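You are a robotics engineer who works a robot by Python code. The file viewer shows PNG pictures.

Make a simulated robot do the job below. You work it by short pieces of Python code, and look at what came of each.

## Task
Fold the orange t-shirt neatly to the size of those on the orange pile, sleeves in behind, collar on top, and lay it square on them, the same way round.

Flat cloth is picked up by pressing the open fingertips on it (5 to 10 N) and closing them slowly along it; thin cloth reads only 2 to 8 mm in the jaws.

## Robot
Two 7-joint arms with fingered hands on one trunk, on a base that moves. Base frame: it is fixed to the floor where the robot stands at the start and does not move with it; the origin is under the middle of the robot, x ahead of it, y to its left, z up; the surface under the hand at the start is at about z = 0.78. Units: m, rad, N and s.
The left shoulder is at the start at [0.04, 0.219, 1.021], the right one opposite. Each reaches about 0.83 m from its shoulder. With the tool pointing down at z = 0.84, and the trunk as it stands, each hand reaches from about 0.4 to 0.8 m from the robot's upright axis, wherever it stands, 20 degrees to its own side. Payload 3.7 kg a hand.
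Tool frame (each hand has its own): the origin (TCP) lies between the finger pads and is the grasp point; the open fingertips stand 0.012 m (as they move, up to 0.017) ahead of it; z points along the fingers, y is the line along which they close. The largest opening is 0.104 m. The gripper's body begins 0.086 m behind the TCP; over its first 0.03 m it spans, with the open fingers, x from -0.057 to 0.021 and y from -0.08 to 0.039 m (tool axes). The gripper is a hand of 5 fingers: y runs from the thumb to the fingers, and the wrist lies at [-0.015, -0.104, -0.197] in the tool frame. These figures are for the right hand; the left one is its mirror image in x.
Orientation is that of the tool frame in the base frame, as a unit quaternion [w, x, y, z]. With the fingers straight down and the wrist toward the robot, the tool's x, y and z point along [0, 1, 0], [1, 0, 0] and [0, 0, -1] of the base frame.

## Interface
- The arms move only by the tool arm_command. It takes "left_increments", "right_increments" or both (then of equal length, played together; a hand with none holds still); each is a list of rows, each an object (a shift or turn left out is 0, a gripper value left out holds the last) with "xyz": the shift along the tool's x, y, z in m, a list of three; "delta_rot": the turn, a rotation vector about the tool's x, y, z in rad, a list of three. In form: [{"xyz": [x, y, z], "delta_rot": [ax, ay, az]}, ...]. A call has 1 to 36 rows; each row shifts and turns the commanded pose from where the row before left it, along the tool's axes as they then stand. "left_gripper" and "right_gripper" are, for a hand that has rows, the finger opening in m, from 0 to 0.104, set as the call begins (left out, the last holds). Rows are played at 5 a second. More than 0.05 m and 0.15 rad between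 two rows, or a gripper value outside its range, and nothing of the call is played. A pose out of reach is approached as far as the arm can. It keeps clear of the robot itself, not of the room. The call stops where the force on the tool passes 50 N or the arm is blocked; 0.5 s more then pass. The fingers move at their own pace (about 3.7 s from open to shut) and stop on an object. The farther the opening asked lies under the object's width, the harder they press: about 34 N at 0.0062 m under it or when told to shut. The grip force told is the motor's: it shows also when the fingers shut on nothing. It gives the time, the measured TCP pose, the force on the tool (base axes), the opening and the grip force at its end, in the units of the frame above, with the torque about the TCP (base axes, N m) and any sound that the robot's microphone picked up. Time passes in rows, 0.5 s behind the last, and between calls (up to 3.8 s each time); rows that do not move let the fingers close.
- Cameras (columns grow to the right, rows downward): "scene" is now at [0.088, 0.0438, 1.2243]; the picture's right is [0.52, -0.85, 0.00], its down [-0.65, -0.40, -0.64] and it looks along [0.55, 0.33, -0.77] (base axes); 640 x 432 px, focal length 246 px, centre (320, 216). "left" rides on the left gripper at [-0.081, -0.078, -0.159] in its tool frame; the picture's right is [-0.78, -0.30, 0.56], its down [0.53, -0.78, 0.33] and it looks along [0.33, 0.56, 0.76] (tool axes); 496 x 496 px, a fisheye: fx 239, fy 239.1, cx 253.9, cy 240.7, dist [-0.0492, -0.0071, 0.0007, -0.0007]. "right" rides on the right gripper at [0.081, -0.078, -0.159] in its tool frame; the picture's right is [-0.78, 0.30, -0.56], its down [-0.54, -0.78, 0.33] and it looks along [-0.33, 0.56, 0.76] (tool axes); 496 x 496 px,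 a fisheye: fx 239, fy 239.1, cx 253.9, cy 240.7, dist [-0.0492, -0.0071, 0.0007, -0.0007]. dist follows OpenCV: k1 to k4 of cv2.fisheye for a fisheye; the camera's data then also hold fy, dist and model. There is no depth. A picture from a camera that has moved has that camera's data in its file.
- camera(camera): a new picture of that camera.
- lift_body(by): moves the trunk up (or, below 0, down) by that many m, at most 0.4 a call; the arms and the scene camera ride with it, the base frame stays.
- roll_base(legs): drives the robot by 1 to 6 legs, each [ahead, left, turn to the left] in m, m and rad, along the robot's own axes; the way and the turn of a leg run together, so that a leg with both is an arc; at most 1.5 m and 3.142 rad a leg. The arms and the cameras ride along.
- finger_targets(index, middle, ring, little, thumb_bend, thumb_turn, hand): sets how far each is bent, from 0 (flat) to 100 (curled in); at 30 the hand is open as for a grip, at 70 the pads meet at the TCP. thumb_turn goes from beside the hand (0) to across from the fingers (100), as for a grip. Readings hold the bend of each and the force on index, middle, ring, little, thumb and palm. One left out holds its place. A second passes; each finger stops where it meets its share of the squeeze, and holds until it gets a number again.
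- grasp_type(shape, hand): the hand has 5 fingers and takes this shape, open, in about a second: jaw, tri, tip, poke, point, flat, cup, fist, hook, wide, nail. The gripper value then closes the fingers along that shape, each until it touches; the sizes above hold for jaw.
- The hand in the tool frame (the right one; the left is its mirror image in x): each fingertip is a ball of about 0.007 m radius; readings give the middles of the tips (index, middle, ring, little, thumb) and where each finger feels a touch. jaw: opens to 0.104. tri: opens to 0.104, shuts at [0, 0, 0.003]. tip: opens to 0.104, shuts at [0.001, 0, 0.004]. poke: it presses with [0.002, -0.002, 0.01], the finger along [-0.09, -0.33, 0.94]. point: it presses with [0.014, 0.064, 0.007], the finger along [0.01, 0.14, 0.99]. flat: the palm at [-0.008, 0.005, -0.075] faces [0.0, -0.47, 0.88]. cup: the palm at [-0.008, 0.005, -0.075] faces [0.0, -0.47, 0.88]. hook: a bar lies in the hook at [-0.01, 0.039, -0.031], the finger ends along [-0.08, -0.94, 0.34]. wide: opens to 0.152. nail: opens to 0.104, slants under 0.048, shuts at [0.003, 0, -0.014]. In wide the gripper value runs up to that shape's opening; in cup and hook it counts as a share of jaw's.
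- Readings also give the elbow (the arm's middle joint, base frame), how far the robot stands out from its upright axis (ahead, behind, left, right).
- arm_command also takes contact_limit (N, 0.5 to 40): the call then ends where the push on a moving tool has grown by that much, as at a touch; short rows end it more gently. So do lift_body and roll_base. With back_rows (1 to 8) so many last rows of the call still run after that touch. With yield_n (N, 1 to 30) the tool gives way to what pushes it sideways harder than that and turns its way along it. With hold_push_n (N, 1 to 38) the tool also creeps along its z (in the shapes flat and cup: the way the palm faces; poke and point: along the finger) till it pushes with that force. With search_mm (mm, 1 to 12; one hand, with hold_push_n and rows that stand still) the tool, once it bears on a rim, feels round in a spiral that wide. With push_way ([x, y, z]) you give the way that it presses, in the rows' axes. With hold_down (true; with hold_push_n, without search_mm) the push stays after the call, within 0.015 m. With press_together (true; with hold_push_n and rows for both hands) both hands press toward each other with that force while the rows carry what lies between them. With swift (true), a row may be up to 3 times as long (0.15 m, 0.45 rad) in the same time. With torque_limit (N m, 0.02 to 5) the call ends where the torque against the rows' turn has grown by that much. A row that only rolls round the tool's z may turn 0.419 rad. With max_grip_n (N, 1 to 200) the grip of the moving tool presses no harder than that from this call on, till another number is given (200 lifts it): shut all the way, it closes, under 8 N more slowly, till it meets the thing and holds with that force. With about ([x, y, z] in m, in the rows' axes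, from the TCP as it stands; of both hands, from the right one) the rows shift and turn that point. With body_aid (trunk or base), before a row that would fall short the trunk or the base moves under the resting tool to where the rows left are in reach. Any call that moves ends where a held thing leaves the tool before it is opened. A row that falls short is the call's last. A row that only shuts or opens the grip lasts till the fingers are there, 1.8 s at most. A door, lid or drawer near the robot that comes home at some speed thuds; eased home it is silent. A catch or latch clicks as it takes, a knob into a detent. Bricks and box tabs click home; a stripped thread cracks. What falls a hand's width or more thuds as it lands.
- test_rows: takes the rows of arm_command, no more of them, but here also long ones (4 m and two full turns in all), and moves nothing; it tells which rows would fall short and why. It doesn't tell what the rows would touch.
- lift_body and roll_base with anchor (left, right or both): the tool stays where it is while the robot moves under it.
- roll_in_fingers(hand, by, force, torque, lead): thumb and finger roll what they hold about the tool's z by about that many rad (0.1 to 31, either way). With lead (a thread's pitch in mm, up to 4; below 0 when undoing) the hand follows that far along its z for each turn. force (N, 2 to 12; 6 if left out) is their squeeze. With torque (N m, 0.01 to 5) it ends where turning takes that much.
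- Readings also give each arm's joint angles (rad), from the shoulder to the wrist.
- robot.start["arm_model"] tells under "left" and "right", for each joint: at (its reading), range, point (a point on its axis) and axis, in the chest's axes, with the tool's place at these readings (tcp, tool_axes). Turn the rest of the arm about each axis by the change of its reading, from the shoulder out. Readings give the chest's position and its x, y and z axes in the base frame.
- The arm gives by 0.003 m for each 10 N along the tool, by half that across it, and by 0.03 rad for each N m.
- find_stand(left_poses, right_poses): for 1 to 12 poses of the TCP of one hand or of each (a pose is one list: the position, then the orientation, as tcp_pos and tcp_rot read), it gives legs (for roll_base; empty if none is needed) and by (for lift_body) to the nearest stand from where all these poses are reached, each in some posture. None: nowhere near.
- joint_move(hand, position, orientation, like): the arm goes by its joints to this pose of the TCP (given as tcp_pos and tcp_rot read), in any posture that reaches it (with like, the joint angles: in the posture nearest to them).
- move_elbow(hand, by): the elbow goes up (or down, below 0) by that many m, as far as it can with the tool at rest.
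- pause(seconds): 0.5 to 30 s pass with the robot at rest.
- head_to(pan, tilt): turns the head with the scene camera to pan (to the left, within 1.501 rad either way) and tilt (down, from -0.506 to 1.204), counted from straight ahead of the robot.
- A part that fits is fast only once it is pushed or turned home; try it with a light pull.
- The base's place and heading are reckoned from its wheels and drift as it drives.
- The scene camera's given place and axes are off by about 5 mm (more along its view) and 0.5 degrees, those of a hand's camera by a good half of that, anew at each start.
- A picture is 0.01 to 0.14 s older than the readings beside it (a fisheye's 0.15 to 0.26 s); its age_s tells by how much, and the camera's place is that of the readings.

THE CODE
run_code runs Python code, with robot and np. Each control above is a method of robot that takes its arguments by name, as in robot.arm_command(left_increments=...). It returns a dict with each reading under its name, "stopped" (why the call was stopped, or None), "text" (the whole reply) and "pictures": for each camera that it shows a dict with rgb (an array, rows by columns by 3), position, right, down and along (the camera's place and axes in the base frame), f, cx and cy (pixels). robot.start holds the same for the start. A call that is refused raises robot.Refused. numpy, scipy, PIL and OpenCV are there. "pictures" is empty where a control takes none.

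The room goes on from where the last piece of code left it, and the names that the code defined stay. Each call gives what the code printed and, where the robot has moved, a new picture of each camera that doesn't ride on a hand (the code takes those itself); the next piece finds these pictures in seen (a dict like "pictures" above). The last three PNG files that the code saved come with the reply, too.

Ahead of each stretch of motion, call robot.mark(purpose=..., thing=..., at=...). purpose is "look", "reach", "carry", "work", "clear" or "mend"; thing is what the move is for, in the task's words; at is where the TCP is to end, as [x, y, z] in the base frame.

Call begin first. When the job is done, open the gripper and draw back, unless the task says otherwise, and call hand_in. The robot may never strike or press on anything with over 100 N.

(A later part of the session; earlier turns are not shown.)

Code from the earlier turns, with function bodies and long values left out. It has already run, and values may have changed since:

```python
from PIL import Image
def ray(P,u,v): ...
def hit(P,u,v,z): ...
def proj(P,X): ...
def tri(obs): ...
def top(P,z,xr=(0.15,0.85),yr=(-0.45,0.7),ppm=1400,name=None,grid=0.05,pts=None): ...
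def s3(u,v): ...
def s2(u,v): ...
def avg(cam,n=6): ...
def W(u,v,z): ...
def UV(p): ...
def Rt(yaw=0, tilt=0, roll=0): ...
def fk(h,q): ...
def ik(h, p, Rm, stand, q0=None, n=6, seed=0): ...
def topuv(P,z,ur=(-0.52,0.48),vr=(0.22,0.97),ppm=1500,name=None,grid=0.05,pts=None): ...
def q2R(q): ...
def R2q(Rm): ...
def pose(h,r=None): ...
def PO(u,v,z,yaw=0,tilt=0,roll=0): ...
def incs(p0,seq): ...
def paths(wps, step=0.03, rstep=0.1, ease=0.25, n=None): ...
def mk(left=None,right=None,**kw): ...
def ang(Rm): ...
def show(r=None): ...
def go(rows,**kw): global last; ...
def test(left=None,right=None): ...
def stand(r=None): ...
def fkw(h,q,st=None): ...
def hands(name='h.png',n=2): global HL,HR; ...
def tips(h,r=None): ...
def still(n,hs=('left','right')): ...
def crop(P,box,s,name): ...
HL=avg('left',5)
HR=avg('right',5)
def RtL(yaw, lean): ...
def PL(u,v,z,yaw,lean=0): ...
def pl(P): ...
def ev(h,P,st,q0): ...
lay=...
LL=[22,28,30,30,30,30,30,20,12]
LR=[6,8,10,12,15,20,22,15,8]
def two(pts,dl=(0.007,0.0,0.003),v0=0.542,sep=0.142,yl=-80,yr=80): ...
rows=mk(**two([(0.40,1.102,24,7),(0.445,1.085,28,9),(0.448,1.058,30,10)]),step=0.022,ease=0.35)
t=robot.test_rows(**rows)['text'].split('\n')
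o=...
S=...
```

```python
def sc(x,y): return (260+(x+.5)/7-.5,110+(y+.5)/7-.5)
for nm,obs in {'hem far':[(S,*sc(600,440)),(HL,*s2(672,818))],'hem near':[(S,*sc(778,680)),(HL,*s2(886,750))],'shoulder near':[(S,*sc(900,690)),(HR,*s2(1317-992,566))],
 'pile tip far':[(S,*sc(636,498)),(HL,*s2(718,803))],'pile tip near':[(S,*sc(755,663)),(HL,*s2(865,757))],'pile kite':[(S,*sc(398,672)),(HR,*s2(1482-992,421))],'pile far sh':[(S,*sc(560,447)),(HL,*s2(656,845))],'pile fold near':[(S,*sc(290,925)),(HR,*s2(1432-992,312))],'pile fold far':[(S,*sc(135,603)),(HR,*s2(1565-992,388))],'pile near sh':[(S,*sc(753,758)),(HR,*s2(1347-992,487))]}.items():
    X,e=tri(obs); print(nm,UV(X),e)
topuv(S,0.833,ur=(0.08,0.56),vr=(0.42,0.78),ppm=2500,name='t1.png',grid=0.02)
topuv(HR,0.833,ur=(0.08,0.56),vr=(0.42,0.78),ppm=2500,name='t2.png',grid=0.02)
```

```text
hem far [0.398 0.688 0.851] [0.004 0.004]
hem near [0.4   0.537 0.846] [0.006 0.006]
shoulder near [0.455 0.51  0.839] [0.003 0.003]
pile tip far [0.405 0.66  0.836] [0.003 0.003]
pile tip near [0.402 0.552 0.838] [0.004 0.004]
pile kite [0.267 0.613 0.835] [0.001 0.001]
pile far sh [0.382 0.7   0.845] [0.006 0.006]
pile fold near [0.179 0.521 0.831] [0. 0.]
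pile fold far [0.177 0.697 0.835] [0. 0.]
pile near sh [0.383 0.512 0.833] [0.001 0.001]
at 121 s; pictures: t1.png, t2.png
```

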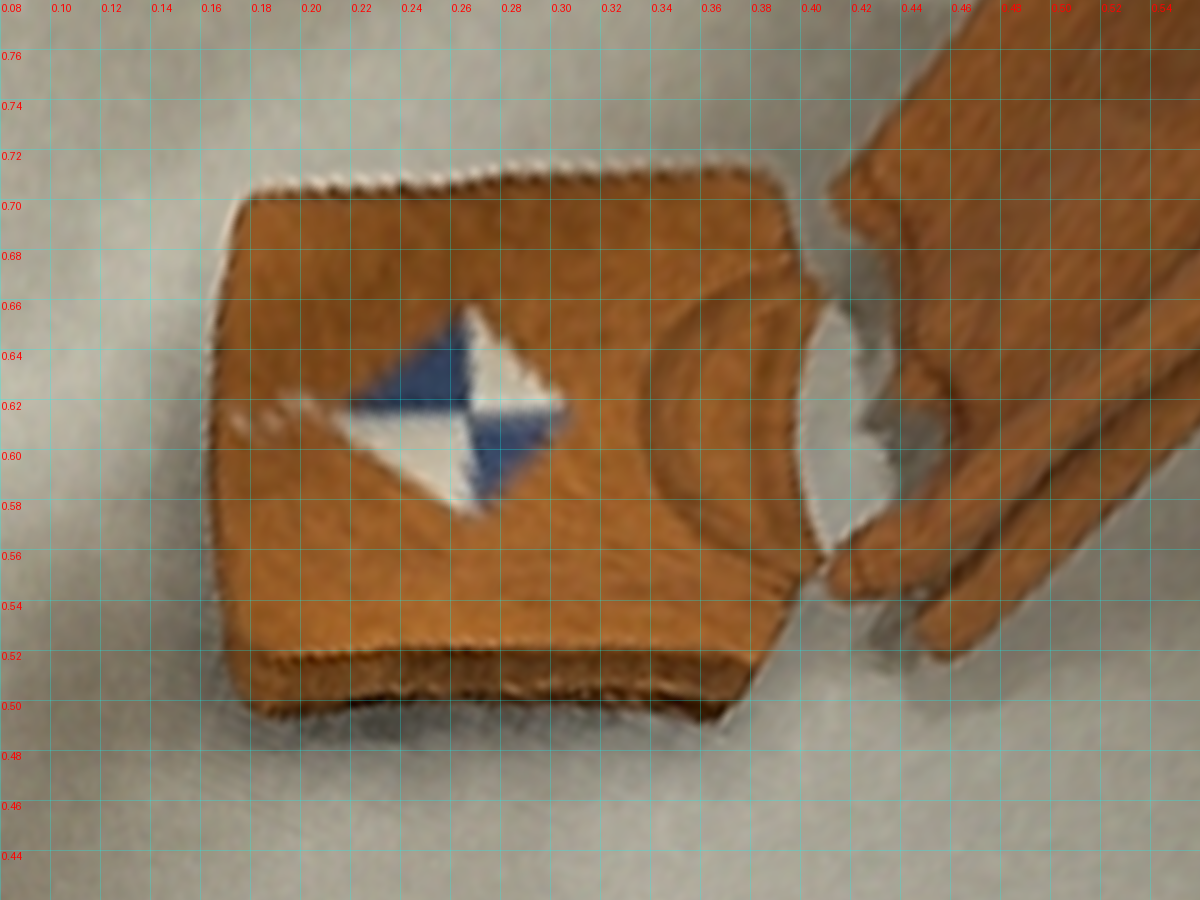

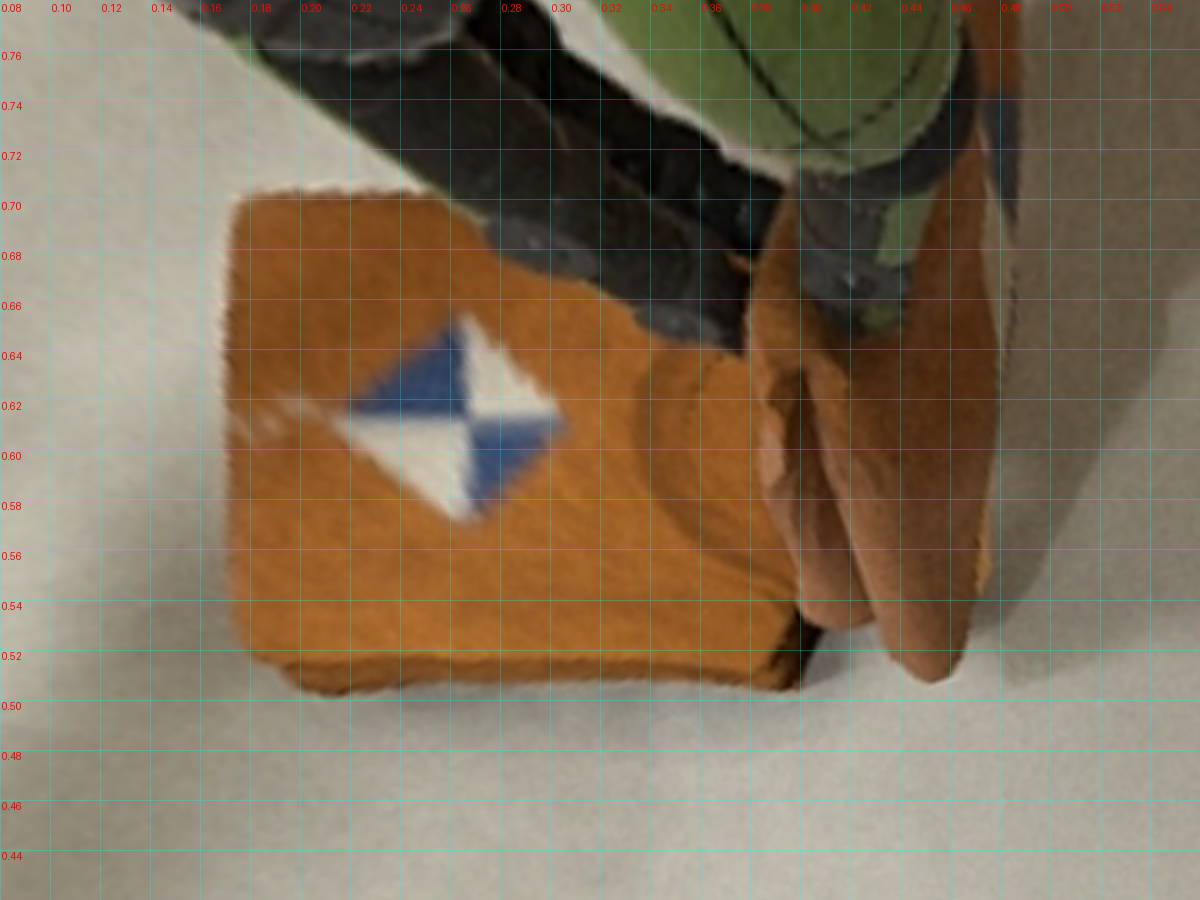

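```python
def seg(pts,v0=0.547):
    return dict(left=[PL(u+0.007,v0+0.142,z+0.003,yl,ll) for u,z,ll,lr,yl in pts],right=[PL(u,v0,z,80,lr) for u,z,ll,lr,yl in pts])
P=[(0.456,1.05,33,10,-75),(0.452,1.028,33,10,-75),(0.38,1.02,31,13,-78),(0.30,0.965,30,16,-81),(0.24,0.90,30,20,-84),(0.208,0.874,30,22,-85)]
rows=mk(**seg(P),step=0.018,ease=0.15)
t=robot.test_rows(**rows)['text'].split('\n'); print(t[:2],len(rows['left_increments']))
if t[0].startswith('every'):
    go(rows); hands(n=2)
    S=avg('scene',3); crop(S,(240,130,440,290),7,'t0.png')
    a=topuv(S,0.855,ur=(0.1,0.48),vr=(0.44,0.78),ppm=2400,grid=0.02); b=topuv(HR,0.855,ur=(0.1,0.48),vr=(0.44,0.78),ppm=2400,grid=0.02)
    Image.fromarray(np.hstack([np.array(a),np.array(b)])).save('t1.png')
```

```text
['every row is in reach', 'left fingertips at the last pose, as now bent (base frame): [[0.712, -0.079, 0.876], [0.728, -0.074, 0.874], [0.744, -0.066, 0.876], [0.758, -0.057, 0.887], [0.714, -0.063, 0.868]]'] 23
t 127.2 stopped None
left uvz [0.2154, 0.6884, 0.8776] ang [-84.2  29.6  -3.1] F(uvz) [-0.1 -0.8  0.6] w 0.0 gf 34.6 ff [0.0, 0.1, 0.0, 0.0, 0.0, 0.1] q [0.845, 0.562, -0.991, 1.159, 2.032, -0.667, -1.185] elb [-0.188  0.496  1.046]
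right uvz [0.2075, 0.5473, 0.8748] ang [ 79.3 -21.1  -3.9] F(uvz) [-0.3  0.2 -0.2] w 0.0009 gf 33.6 ff [0.0, 0.0, 0.0, 0.0, 0.0, 0.1] q [1.222, 0.164, -1.466, 1.34, 1.353, -1.279, -0.707] elb [0.415 0.31  1.116]
["left joints allow a turn about the tool's z of: [0.873, -0.349]", "right joints allow a turn about the tool's z of: [2.793, -1.047]"]
at 127 s; pictures: scene, h.png, t0.png, t1.png
```

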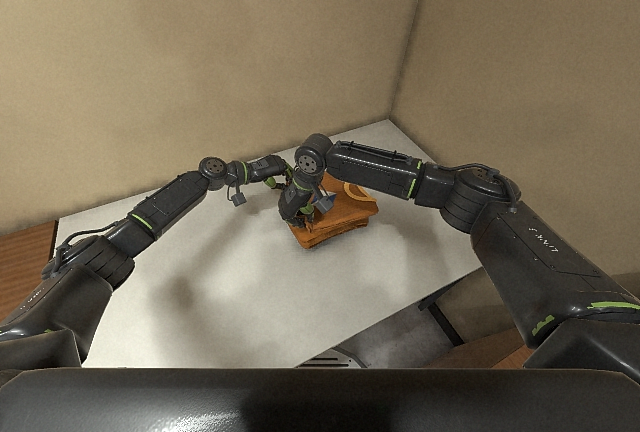

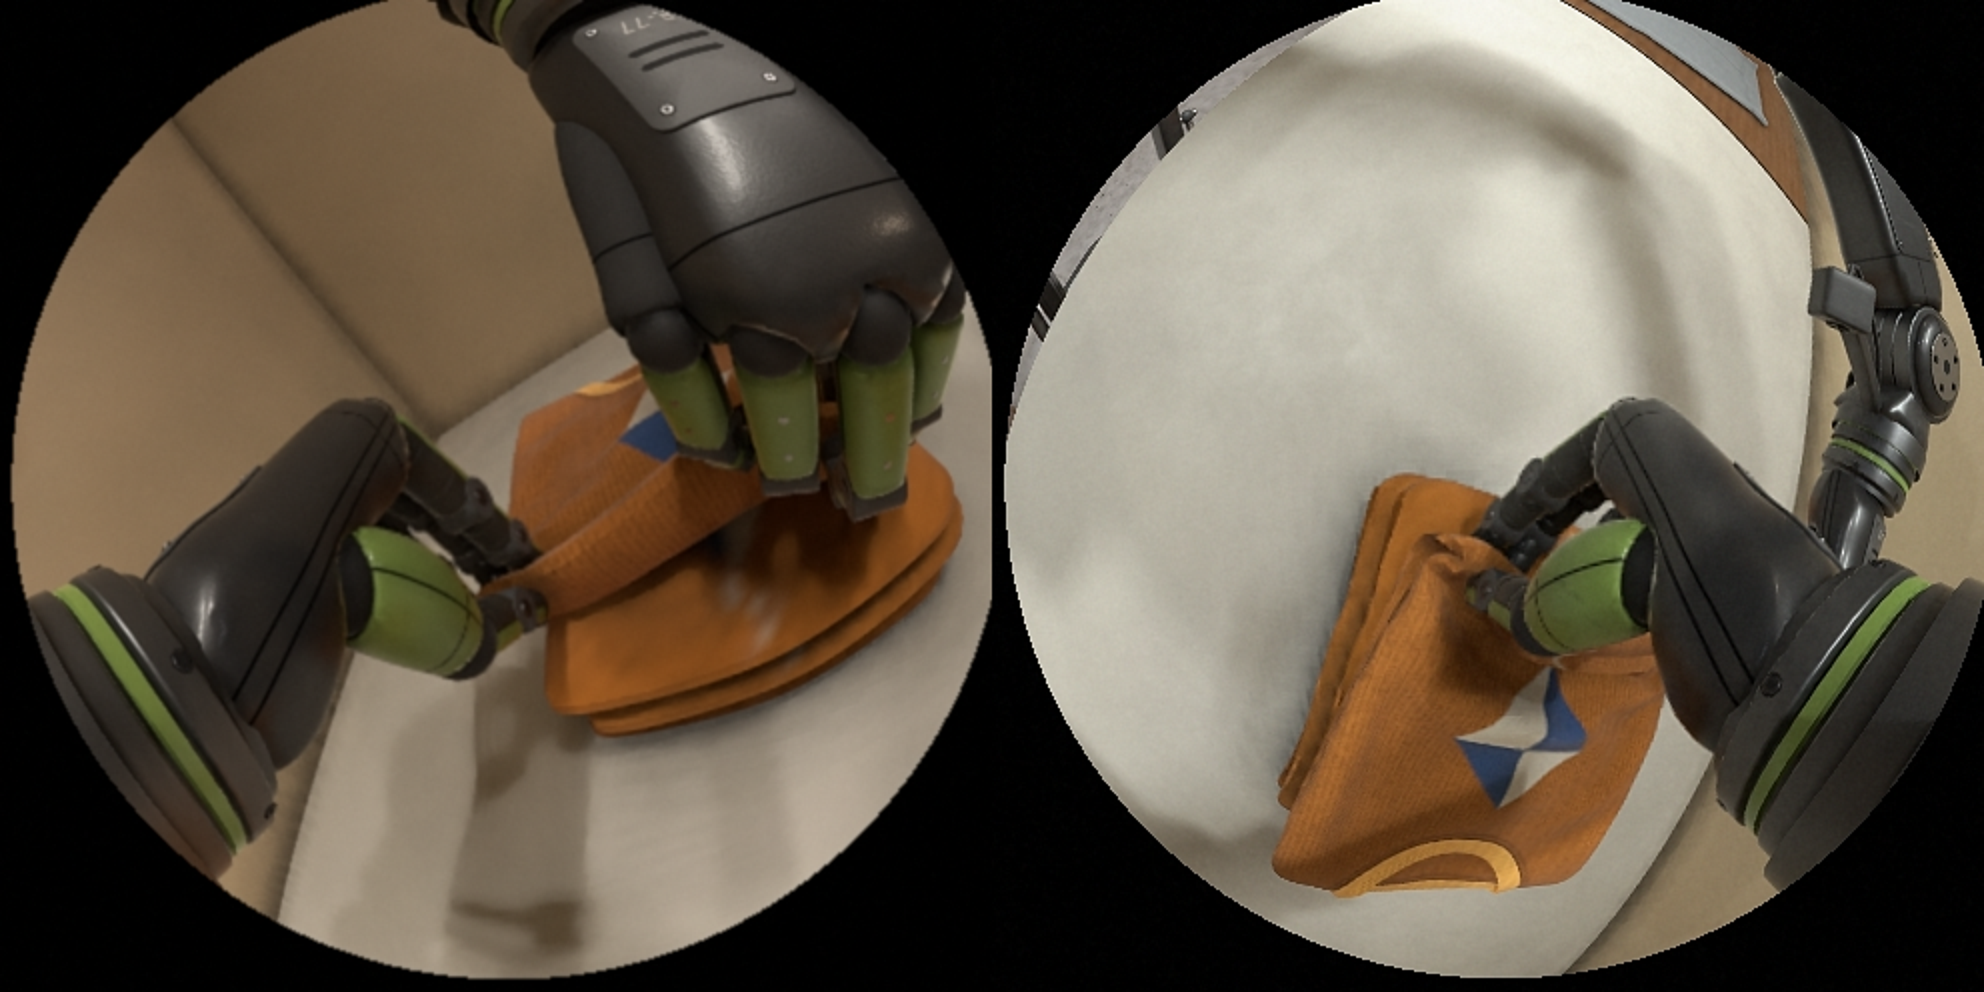

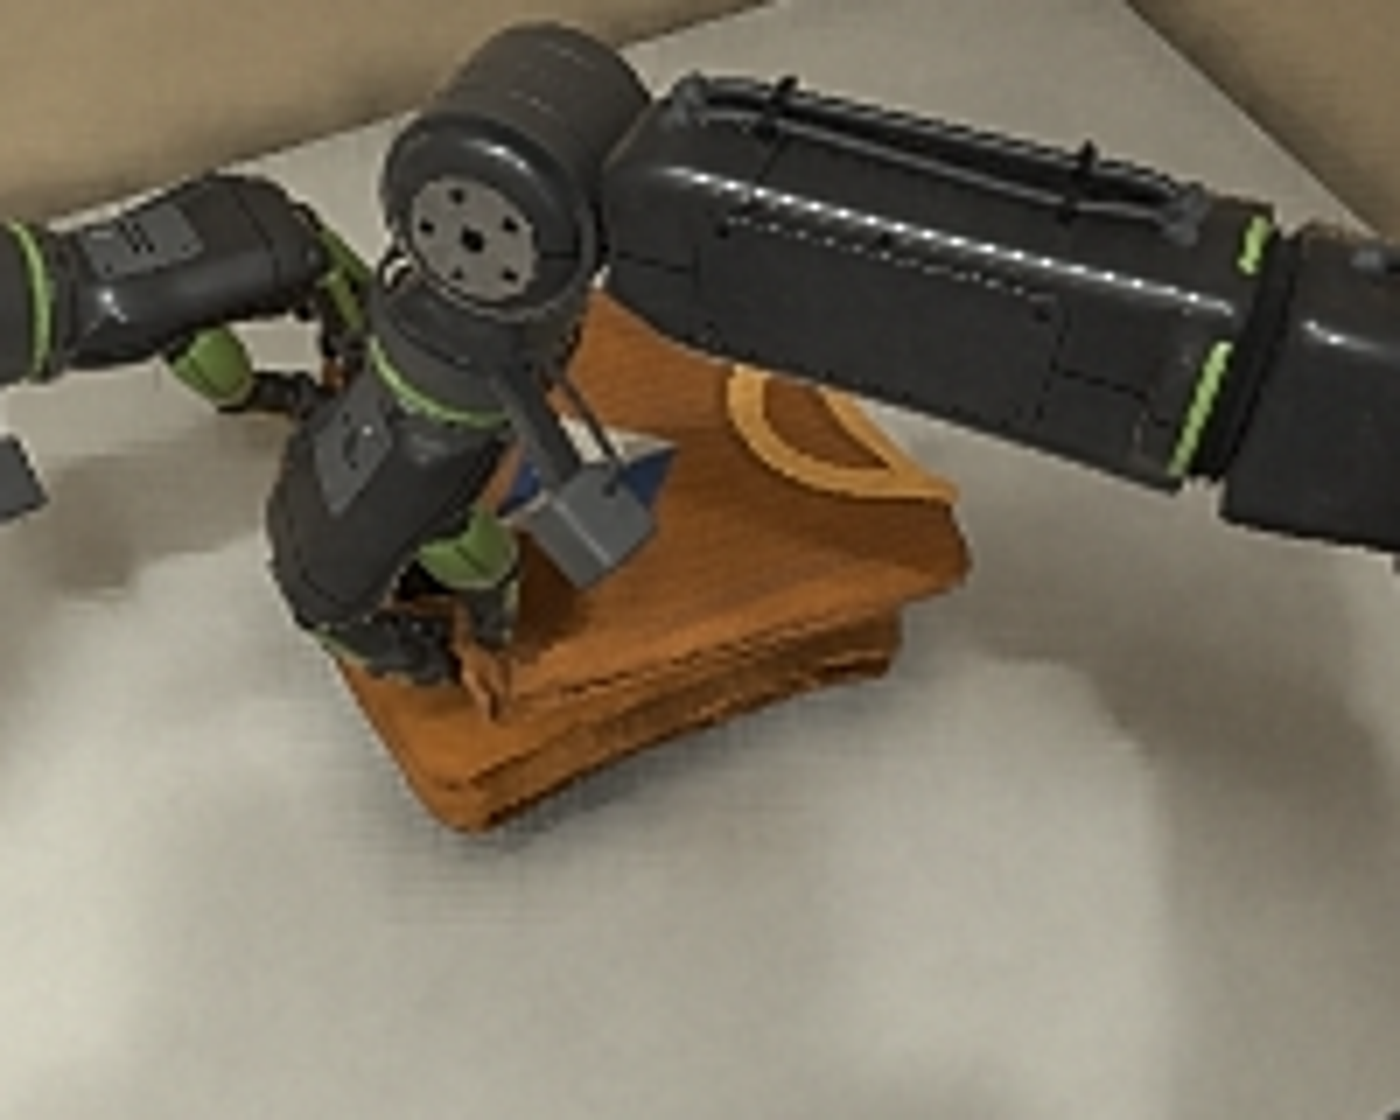

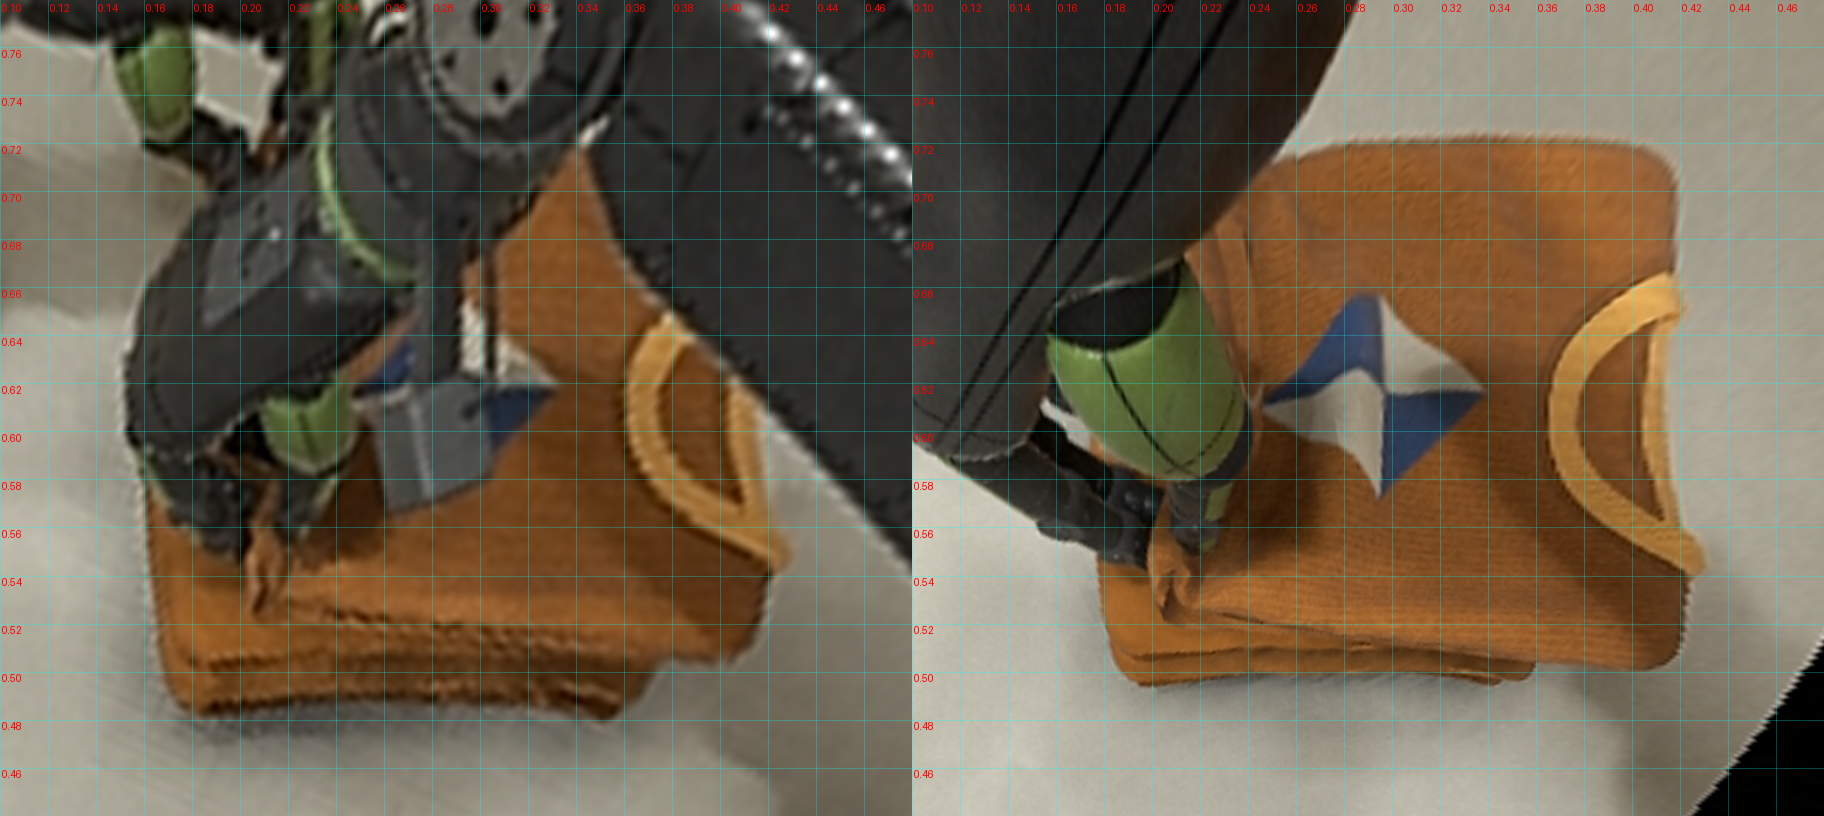

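```python
def sc(x,y): return (240+(x+.5)/7-.5,130+(y+.5)/7-.5)
for nm,obs in {'kite top':[(S,*sc(680,447)),(HR,*s2(1497-992,806))],'tip near':[(S,*sc(957,495)),(HR,*s2(1337-992,895))],'sh near':[(S,*sc(965,575)),(HR,*s2(1275-992,868))],'crest near':[(S,*sc(493,718)),(HR,*s2(1424-992,541))]}.items():
    X,e=tri(obs); print(nm,UV(X),e)
P=[(0.19,0.865,31,23,-85),(0.176,0.860,32,24,-85)]
rows=mk(**seg(P,v0=0.546),step=0.008,ease=0.25)
t=robot.test_rows(**rows)['text'].split('\n'); print(t[:1],len(rows['left_increments']))
if t[0].startswith('every'):
    go(rows); hands(n=2)
    S=avg('scene',3); crop(S,(240,130,440,290),7,'t0.png')
    a=topuv(S,0.855,ur=(0.1,0.48),vr=(0.44,0.78),ppm=2400,grid=0.02); b=topuv(HR,0.86,ur=(0.1,0.48),vr=(0.44,0.78),ppm=2400,grid=0.02)
    Image.fromarray(np.hstack([np.array(a),np.array(b)])).save('t1.png')
```

```text
kite top [0.327 0.604 0.87 ] [0.001 0.001]
tip near [0.426 0.542 0.858] [0.001 0.001]
sh near [0.402 0.502 0.864] [0.001 0.001]
crest near [0.207 0.524 0.856] [0.001 0.001]
['every row is in reach'] 6
t 128.8 stopped None
left uvz [0.1855, 0.6874, 0.8672] ang [-84.5  32.3  -3. ] F(uvz) [ 3.1 -0.2  5.9] w 0.0 gf 34.0 ff [0.0, 0.0, 0.1, 0.1, 0.1, 0.0] q [0.759, 0.613, -0.918, 1.171, 2.133, -0.7, -1.328] elb [-0.21   0.484  1.035]
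right uvz [0.1779, 0.5458, 0.8616] ang [ 79.  -24.2  -4.2] F(uvz) [2.4 0.1 4.4] w 0.0009 gf 33.8 ff [0.0, 0.1, 0.1, 0.0, 0.0, 0.0] q [1.213, 0.066, -1.508, 1.295, 1.292, -1.29, -0.634] elb [0.387 0.323 1.111]
["left joints allow a turn about the tool's z of: [1.047, -0.349]", "right joints allow a turn about the tool's z of: [2.443, -0.873]"]
at 129 s; pictures: scene, h.png, t0.png, t1.png
```

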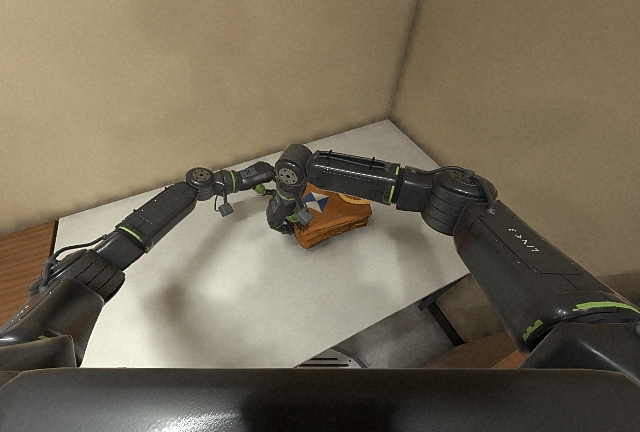

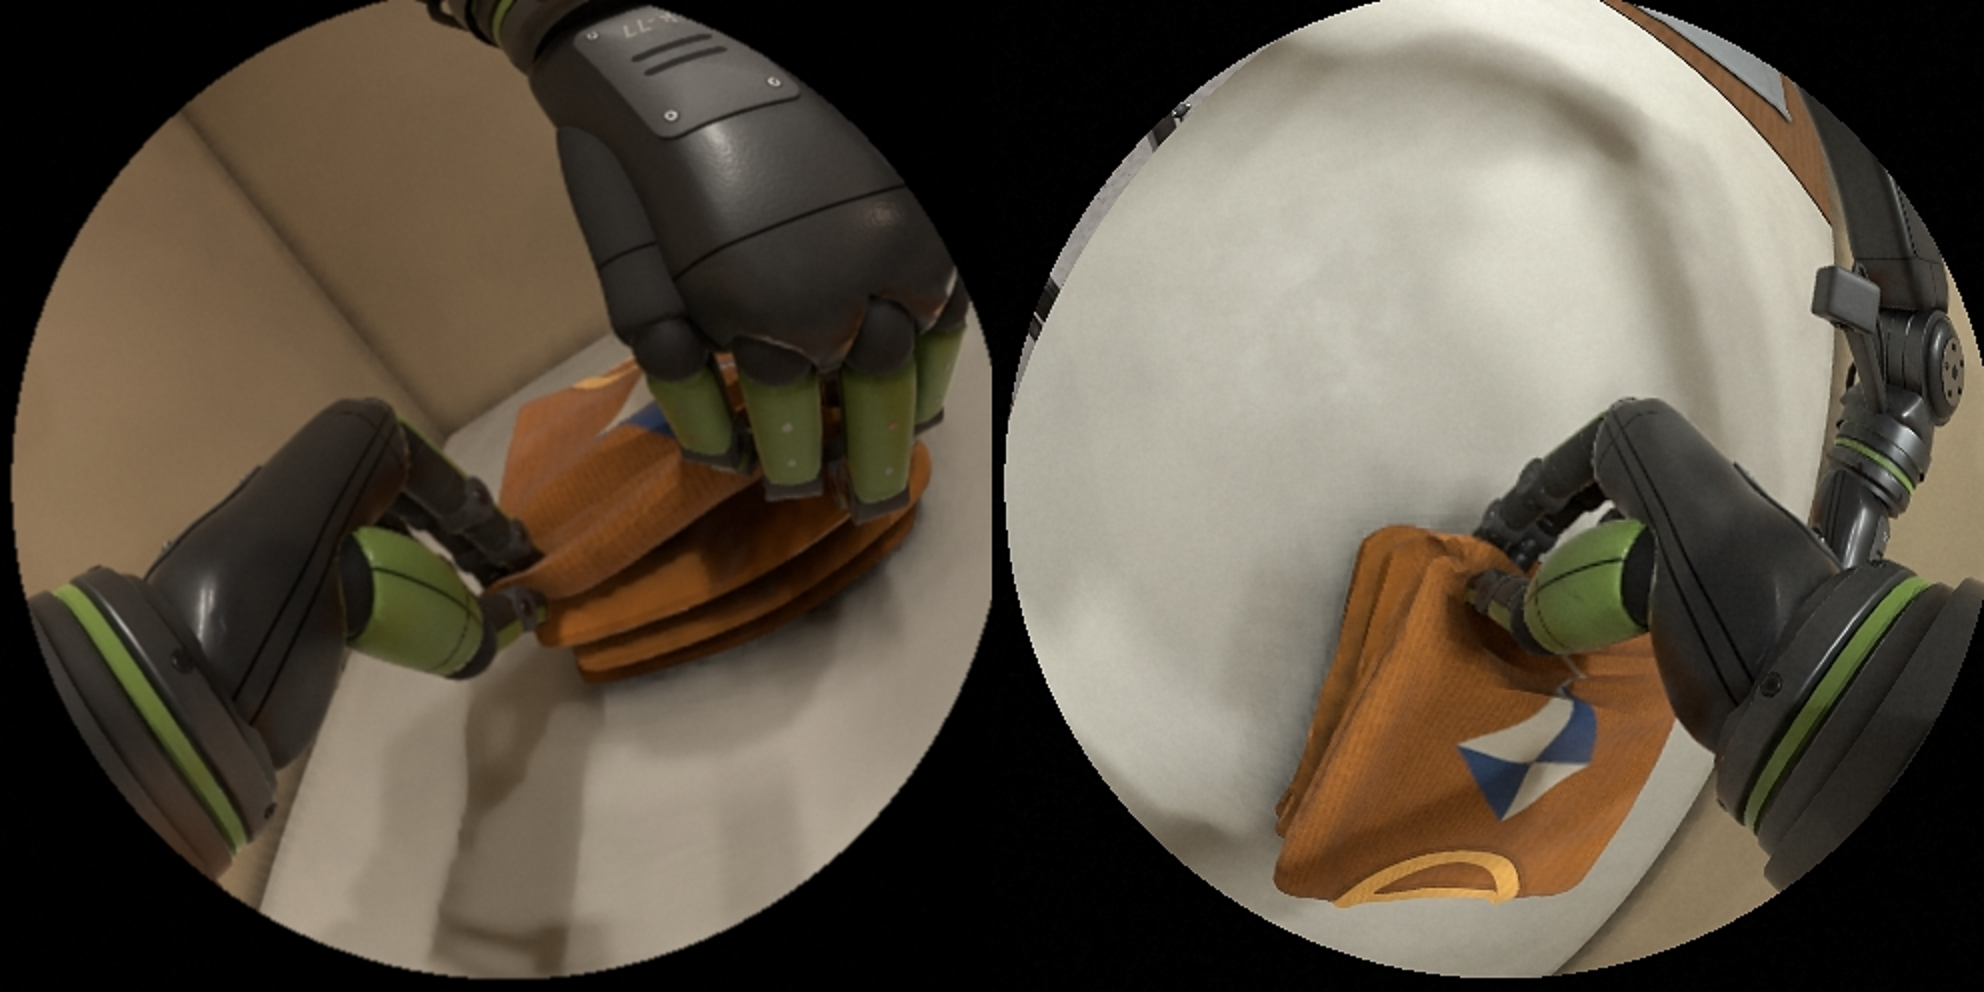

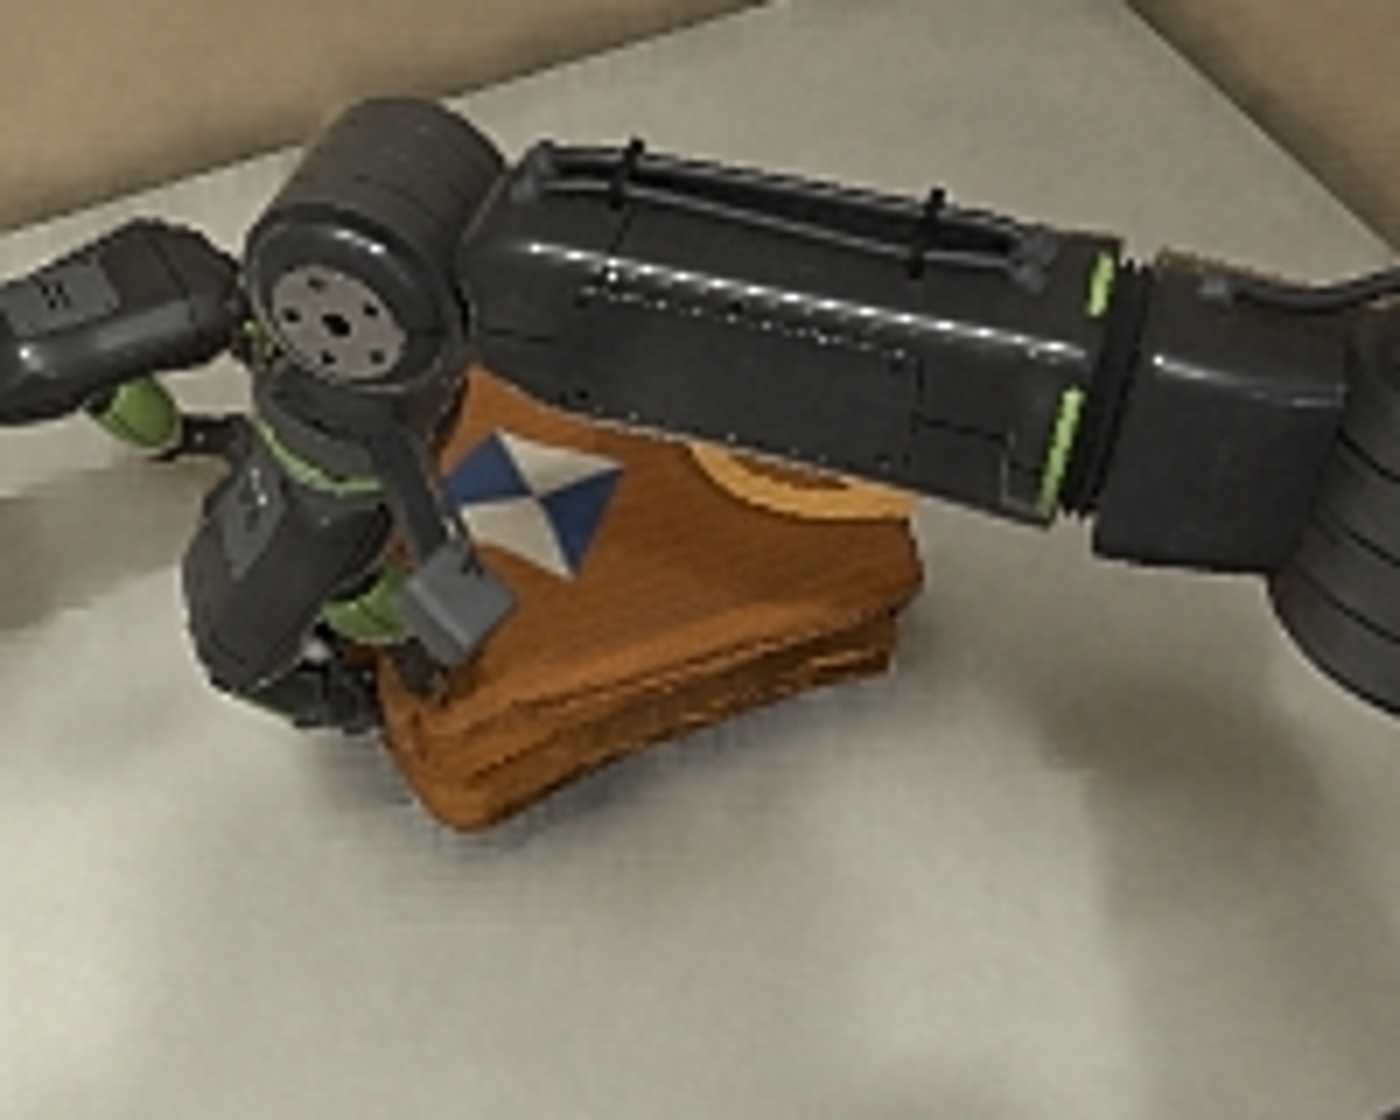

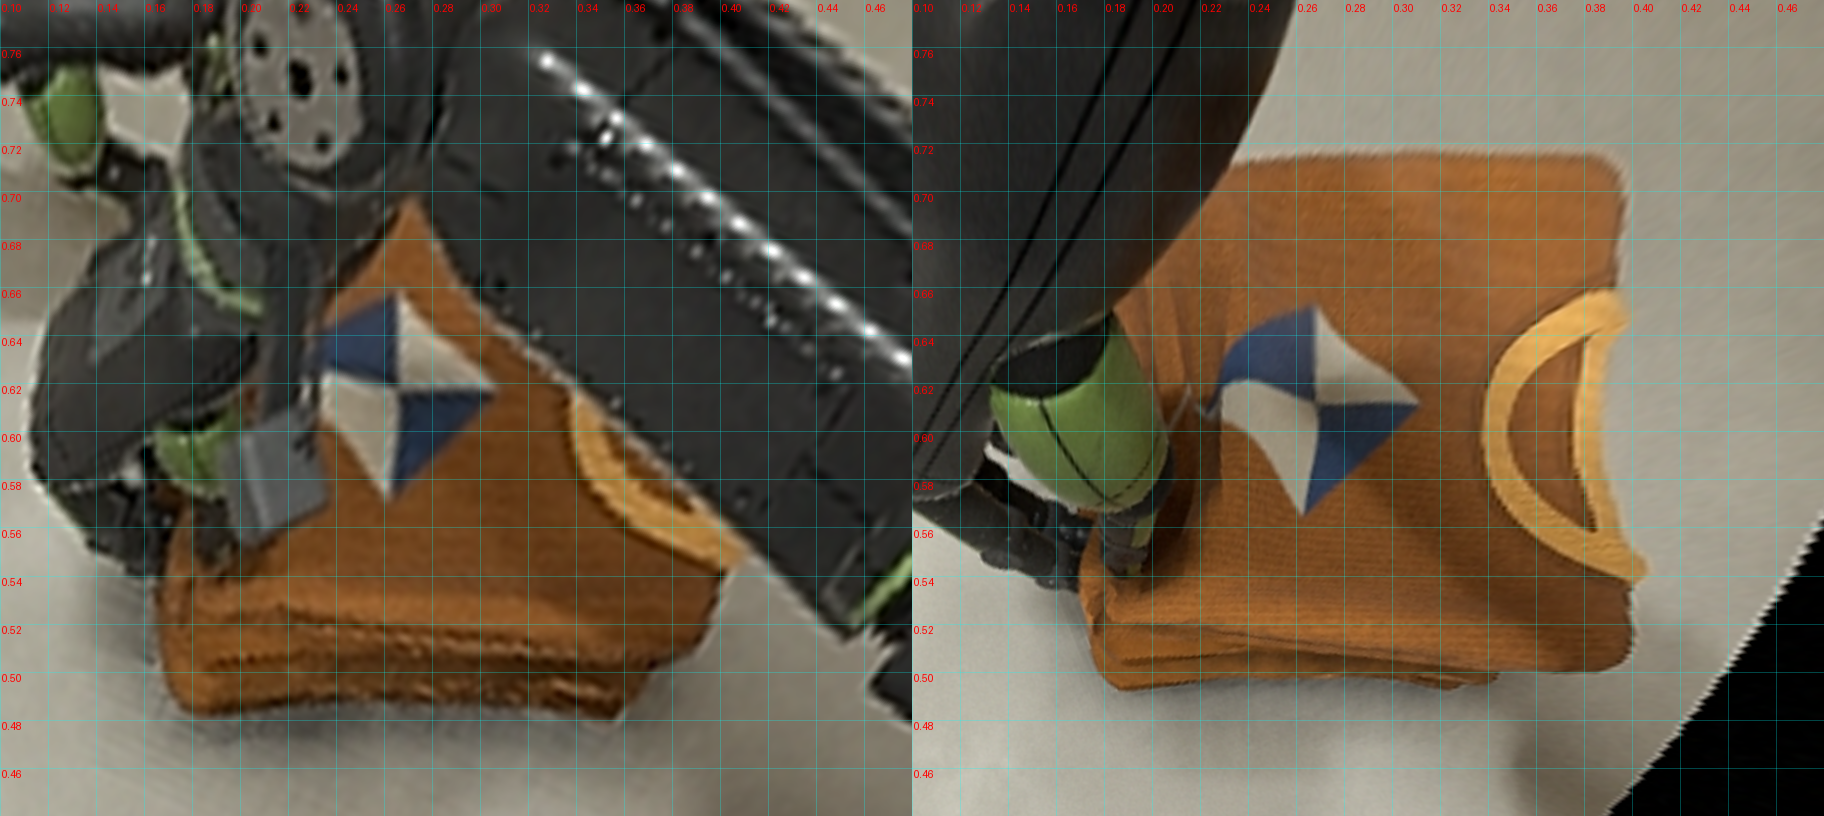

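```python
robot.mark(purpose="clear",thing="orange t-shirt",at=[float(x) for x in W(0.12,0.543,0.93)])
o1=paths({'left':[pose('left'),PL(0.182,0.685,0.875,-85,30)],'right':[pose('right'),PL(0.175,0.543,0.868,80,22)]},n=3)
o2=paths({'left':[o1['left'][-1],PL(0.16,0.685,0.876,-85,27),PL(0.135,0.685,0.882,-83,22),PL(0.11,0.68,0.92,-78,15)],'right':[o1['right'][-1],PL(0.153,0.543,0.870,80,20),PL(0.13,0.543,0.877,80,16),PL(0.115,0.53,0.92,76,10)]},step=0.013)
rows={h+'_increments':incs(pose(h),o1[h]+[o1[h][-1]]*3+o2[h]) for h in ('left','right')}
t=robot.test_rows(**rows)['text'].split('\n'); print(t[:1],len(rows['left_increments']))
if t[0].startswith('every'):
    go(rows,left_gripper=0.026,right_gripper=0.026); hands(n=3)
    S=avg('scene',3); crop(S,(240,130,440,290),7,'t0.png')
    a=topuv(S,0.865,ur=(0.1,0.48),vr=(0.44,0.78),ppm=2400,grid=0.02); b=topuv(HR,0.865,ur=(0.1,0.48),vr=(0.44,0.78),ppm=2400,grid=0.02)
    Image.fromarray(np.hstack([np.array(a),np.array(b)])).save('t1.png')
```

```text
['every row is in reach'] 16
t 132.2 stopped None
left uvz [0.1077, 0.68, 0.9158] ang [-77.4  14.8  -3.2] F(uvz) [ 0.1 -0.  -0.2] w 0.0257 gf 0.1 ff [0.1, 0.1, 0.1, 0.1, 0.0, 0.1] q [1.016, 0.925, -1.218, 1.552, 1.754, -0.66, -0.593] elb [-0.282  0.5    1.119]
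right uvz [0.1137, 0.5305, 0.9181] ang [75.9 -9.5 -3. ] F(uvz) [-0.2 -0.6 -0.5] w 0.0247 gf 0.1 ff [0.0, 0.0, 0.1, 0.0, 0.1, 0.1] q [1.204, 0.112, -1.393, 1.489, 1.36, -1.211, -0.473] elb [0.4   0.317 1.111]
["left joints allow a turn about the tool's z of: [2.443, -0.175]", "right joints allow a turn about the tool's z of: [2.618, -1.222]"]
at 132 s; pictures: scene, h.png, t0.png, t1.png
```

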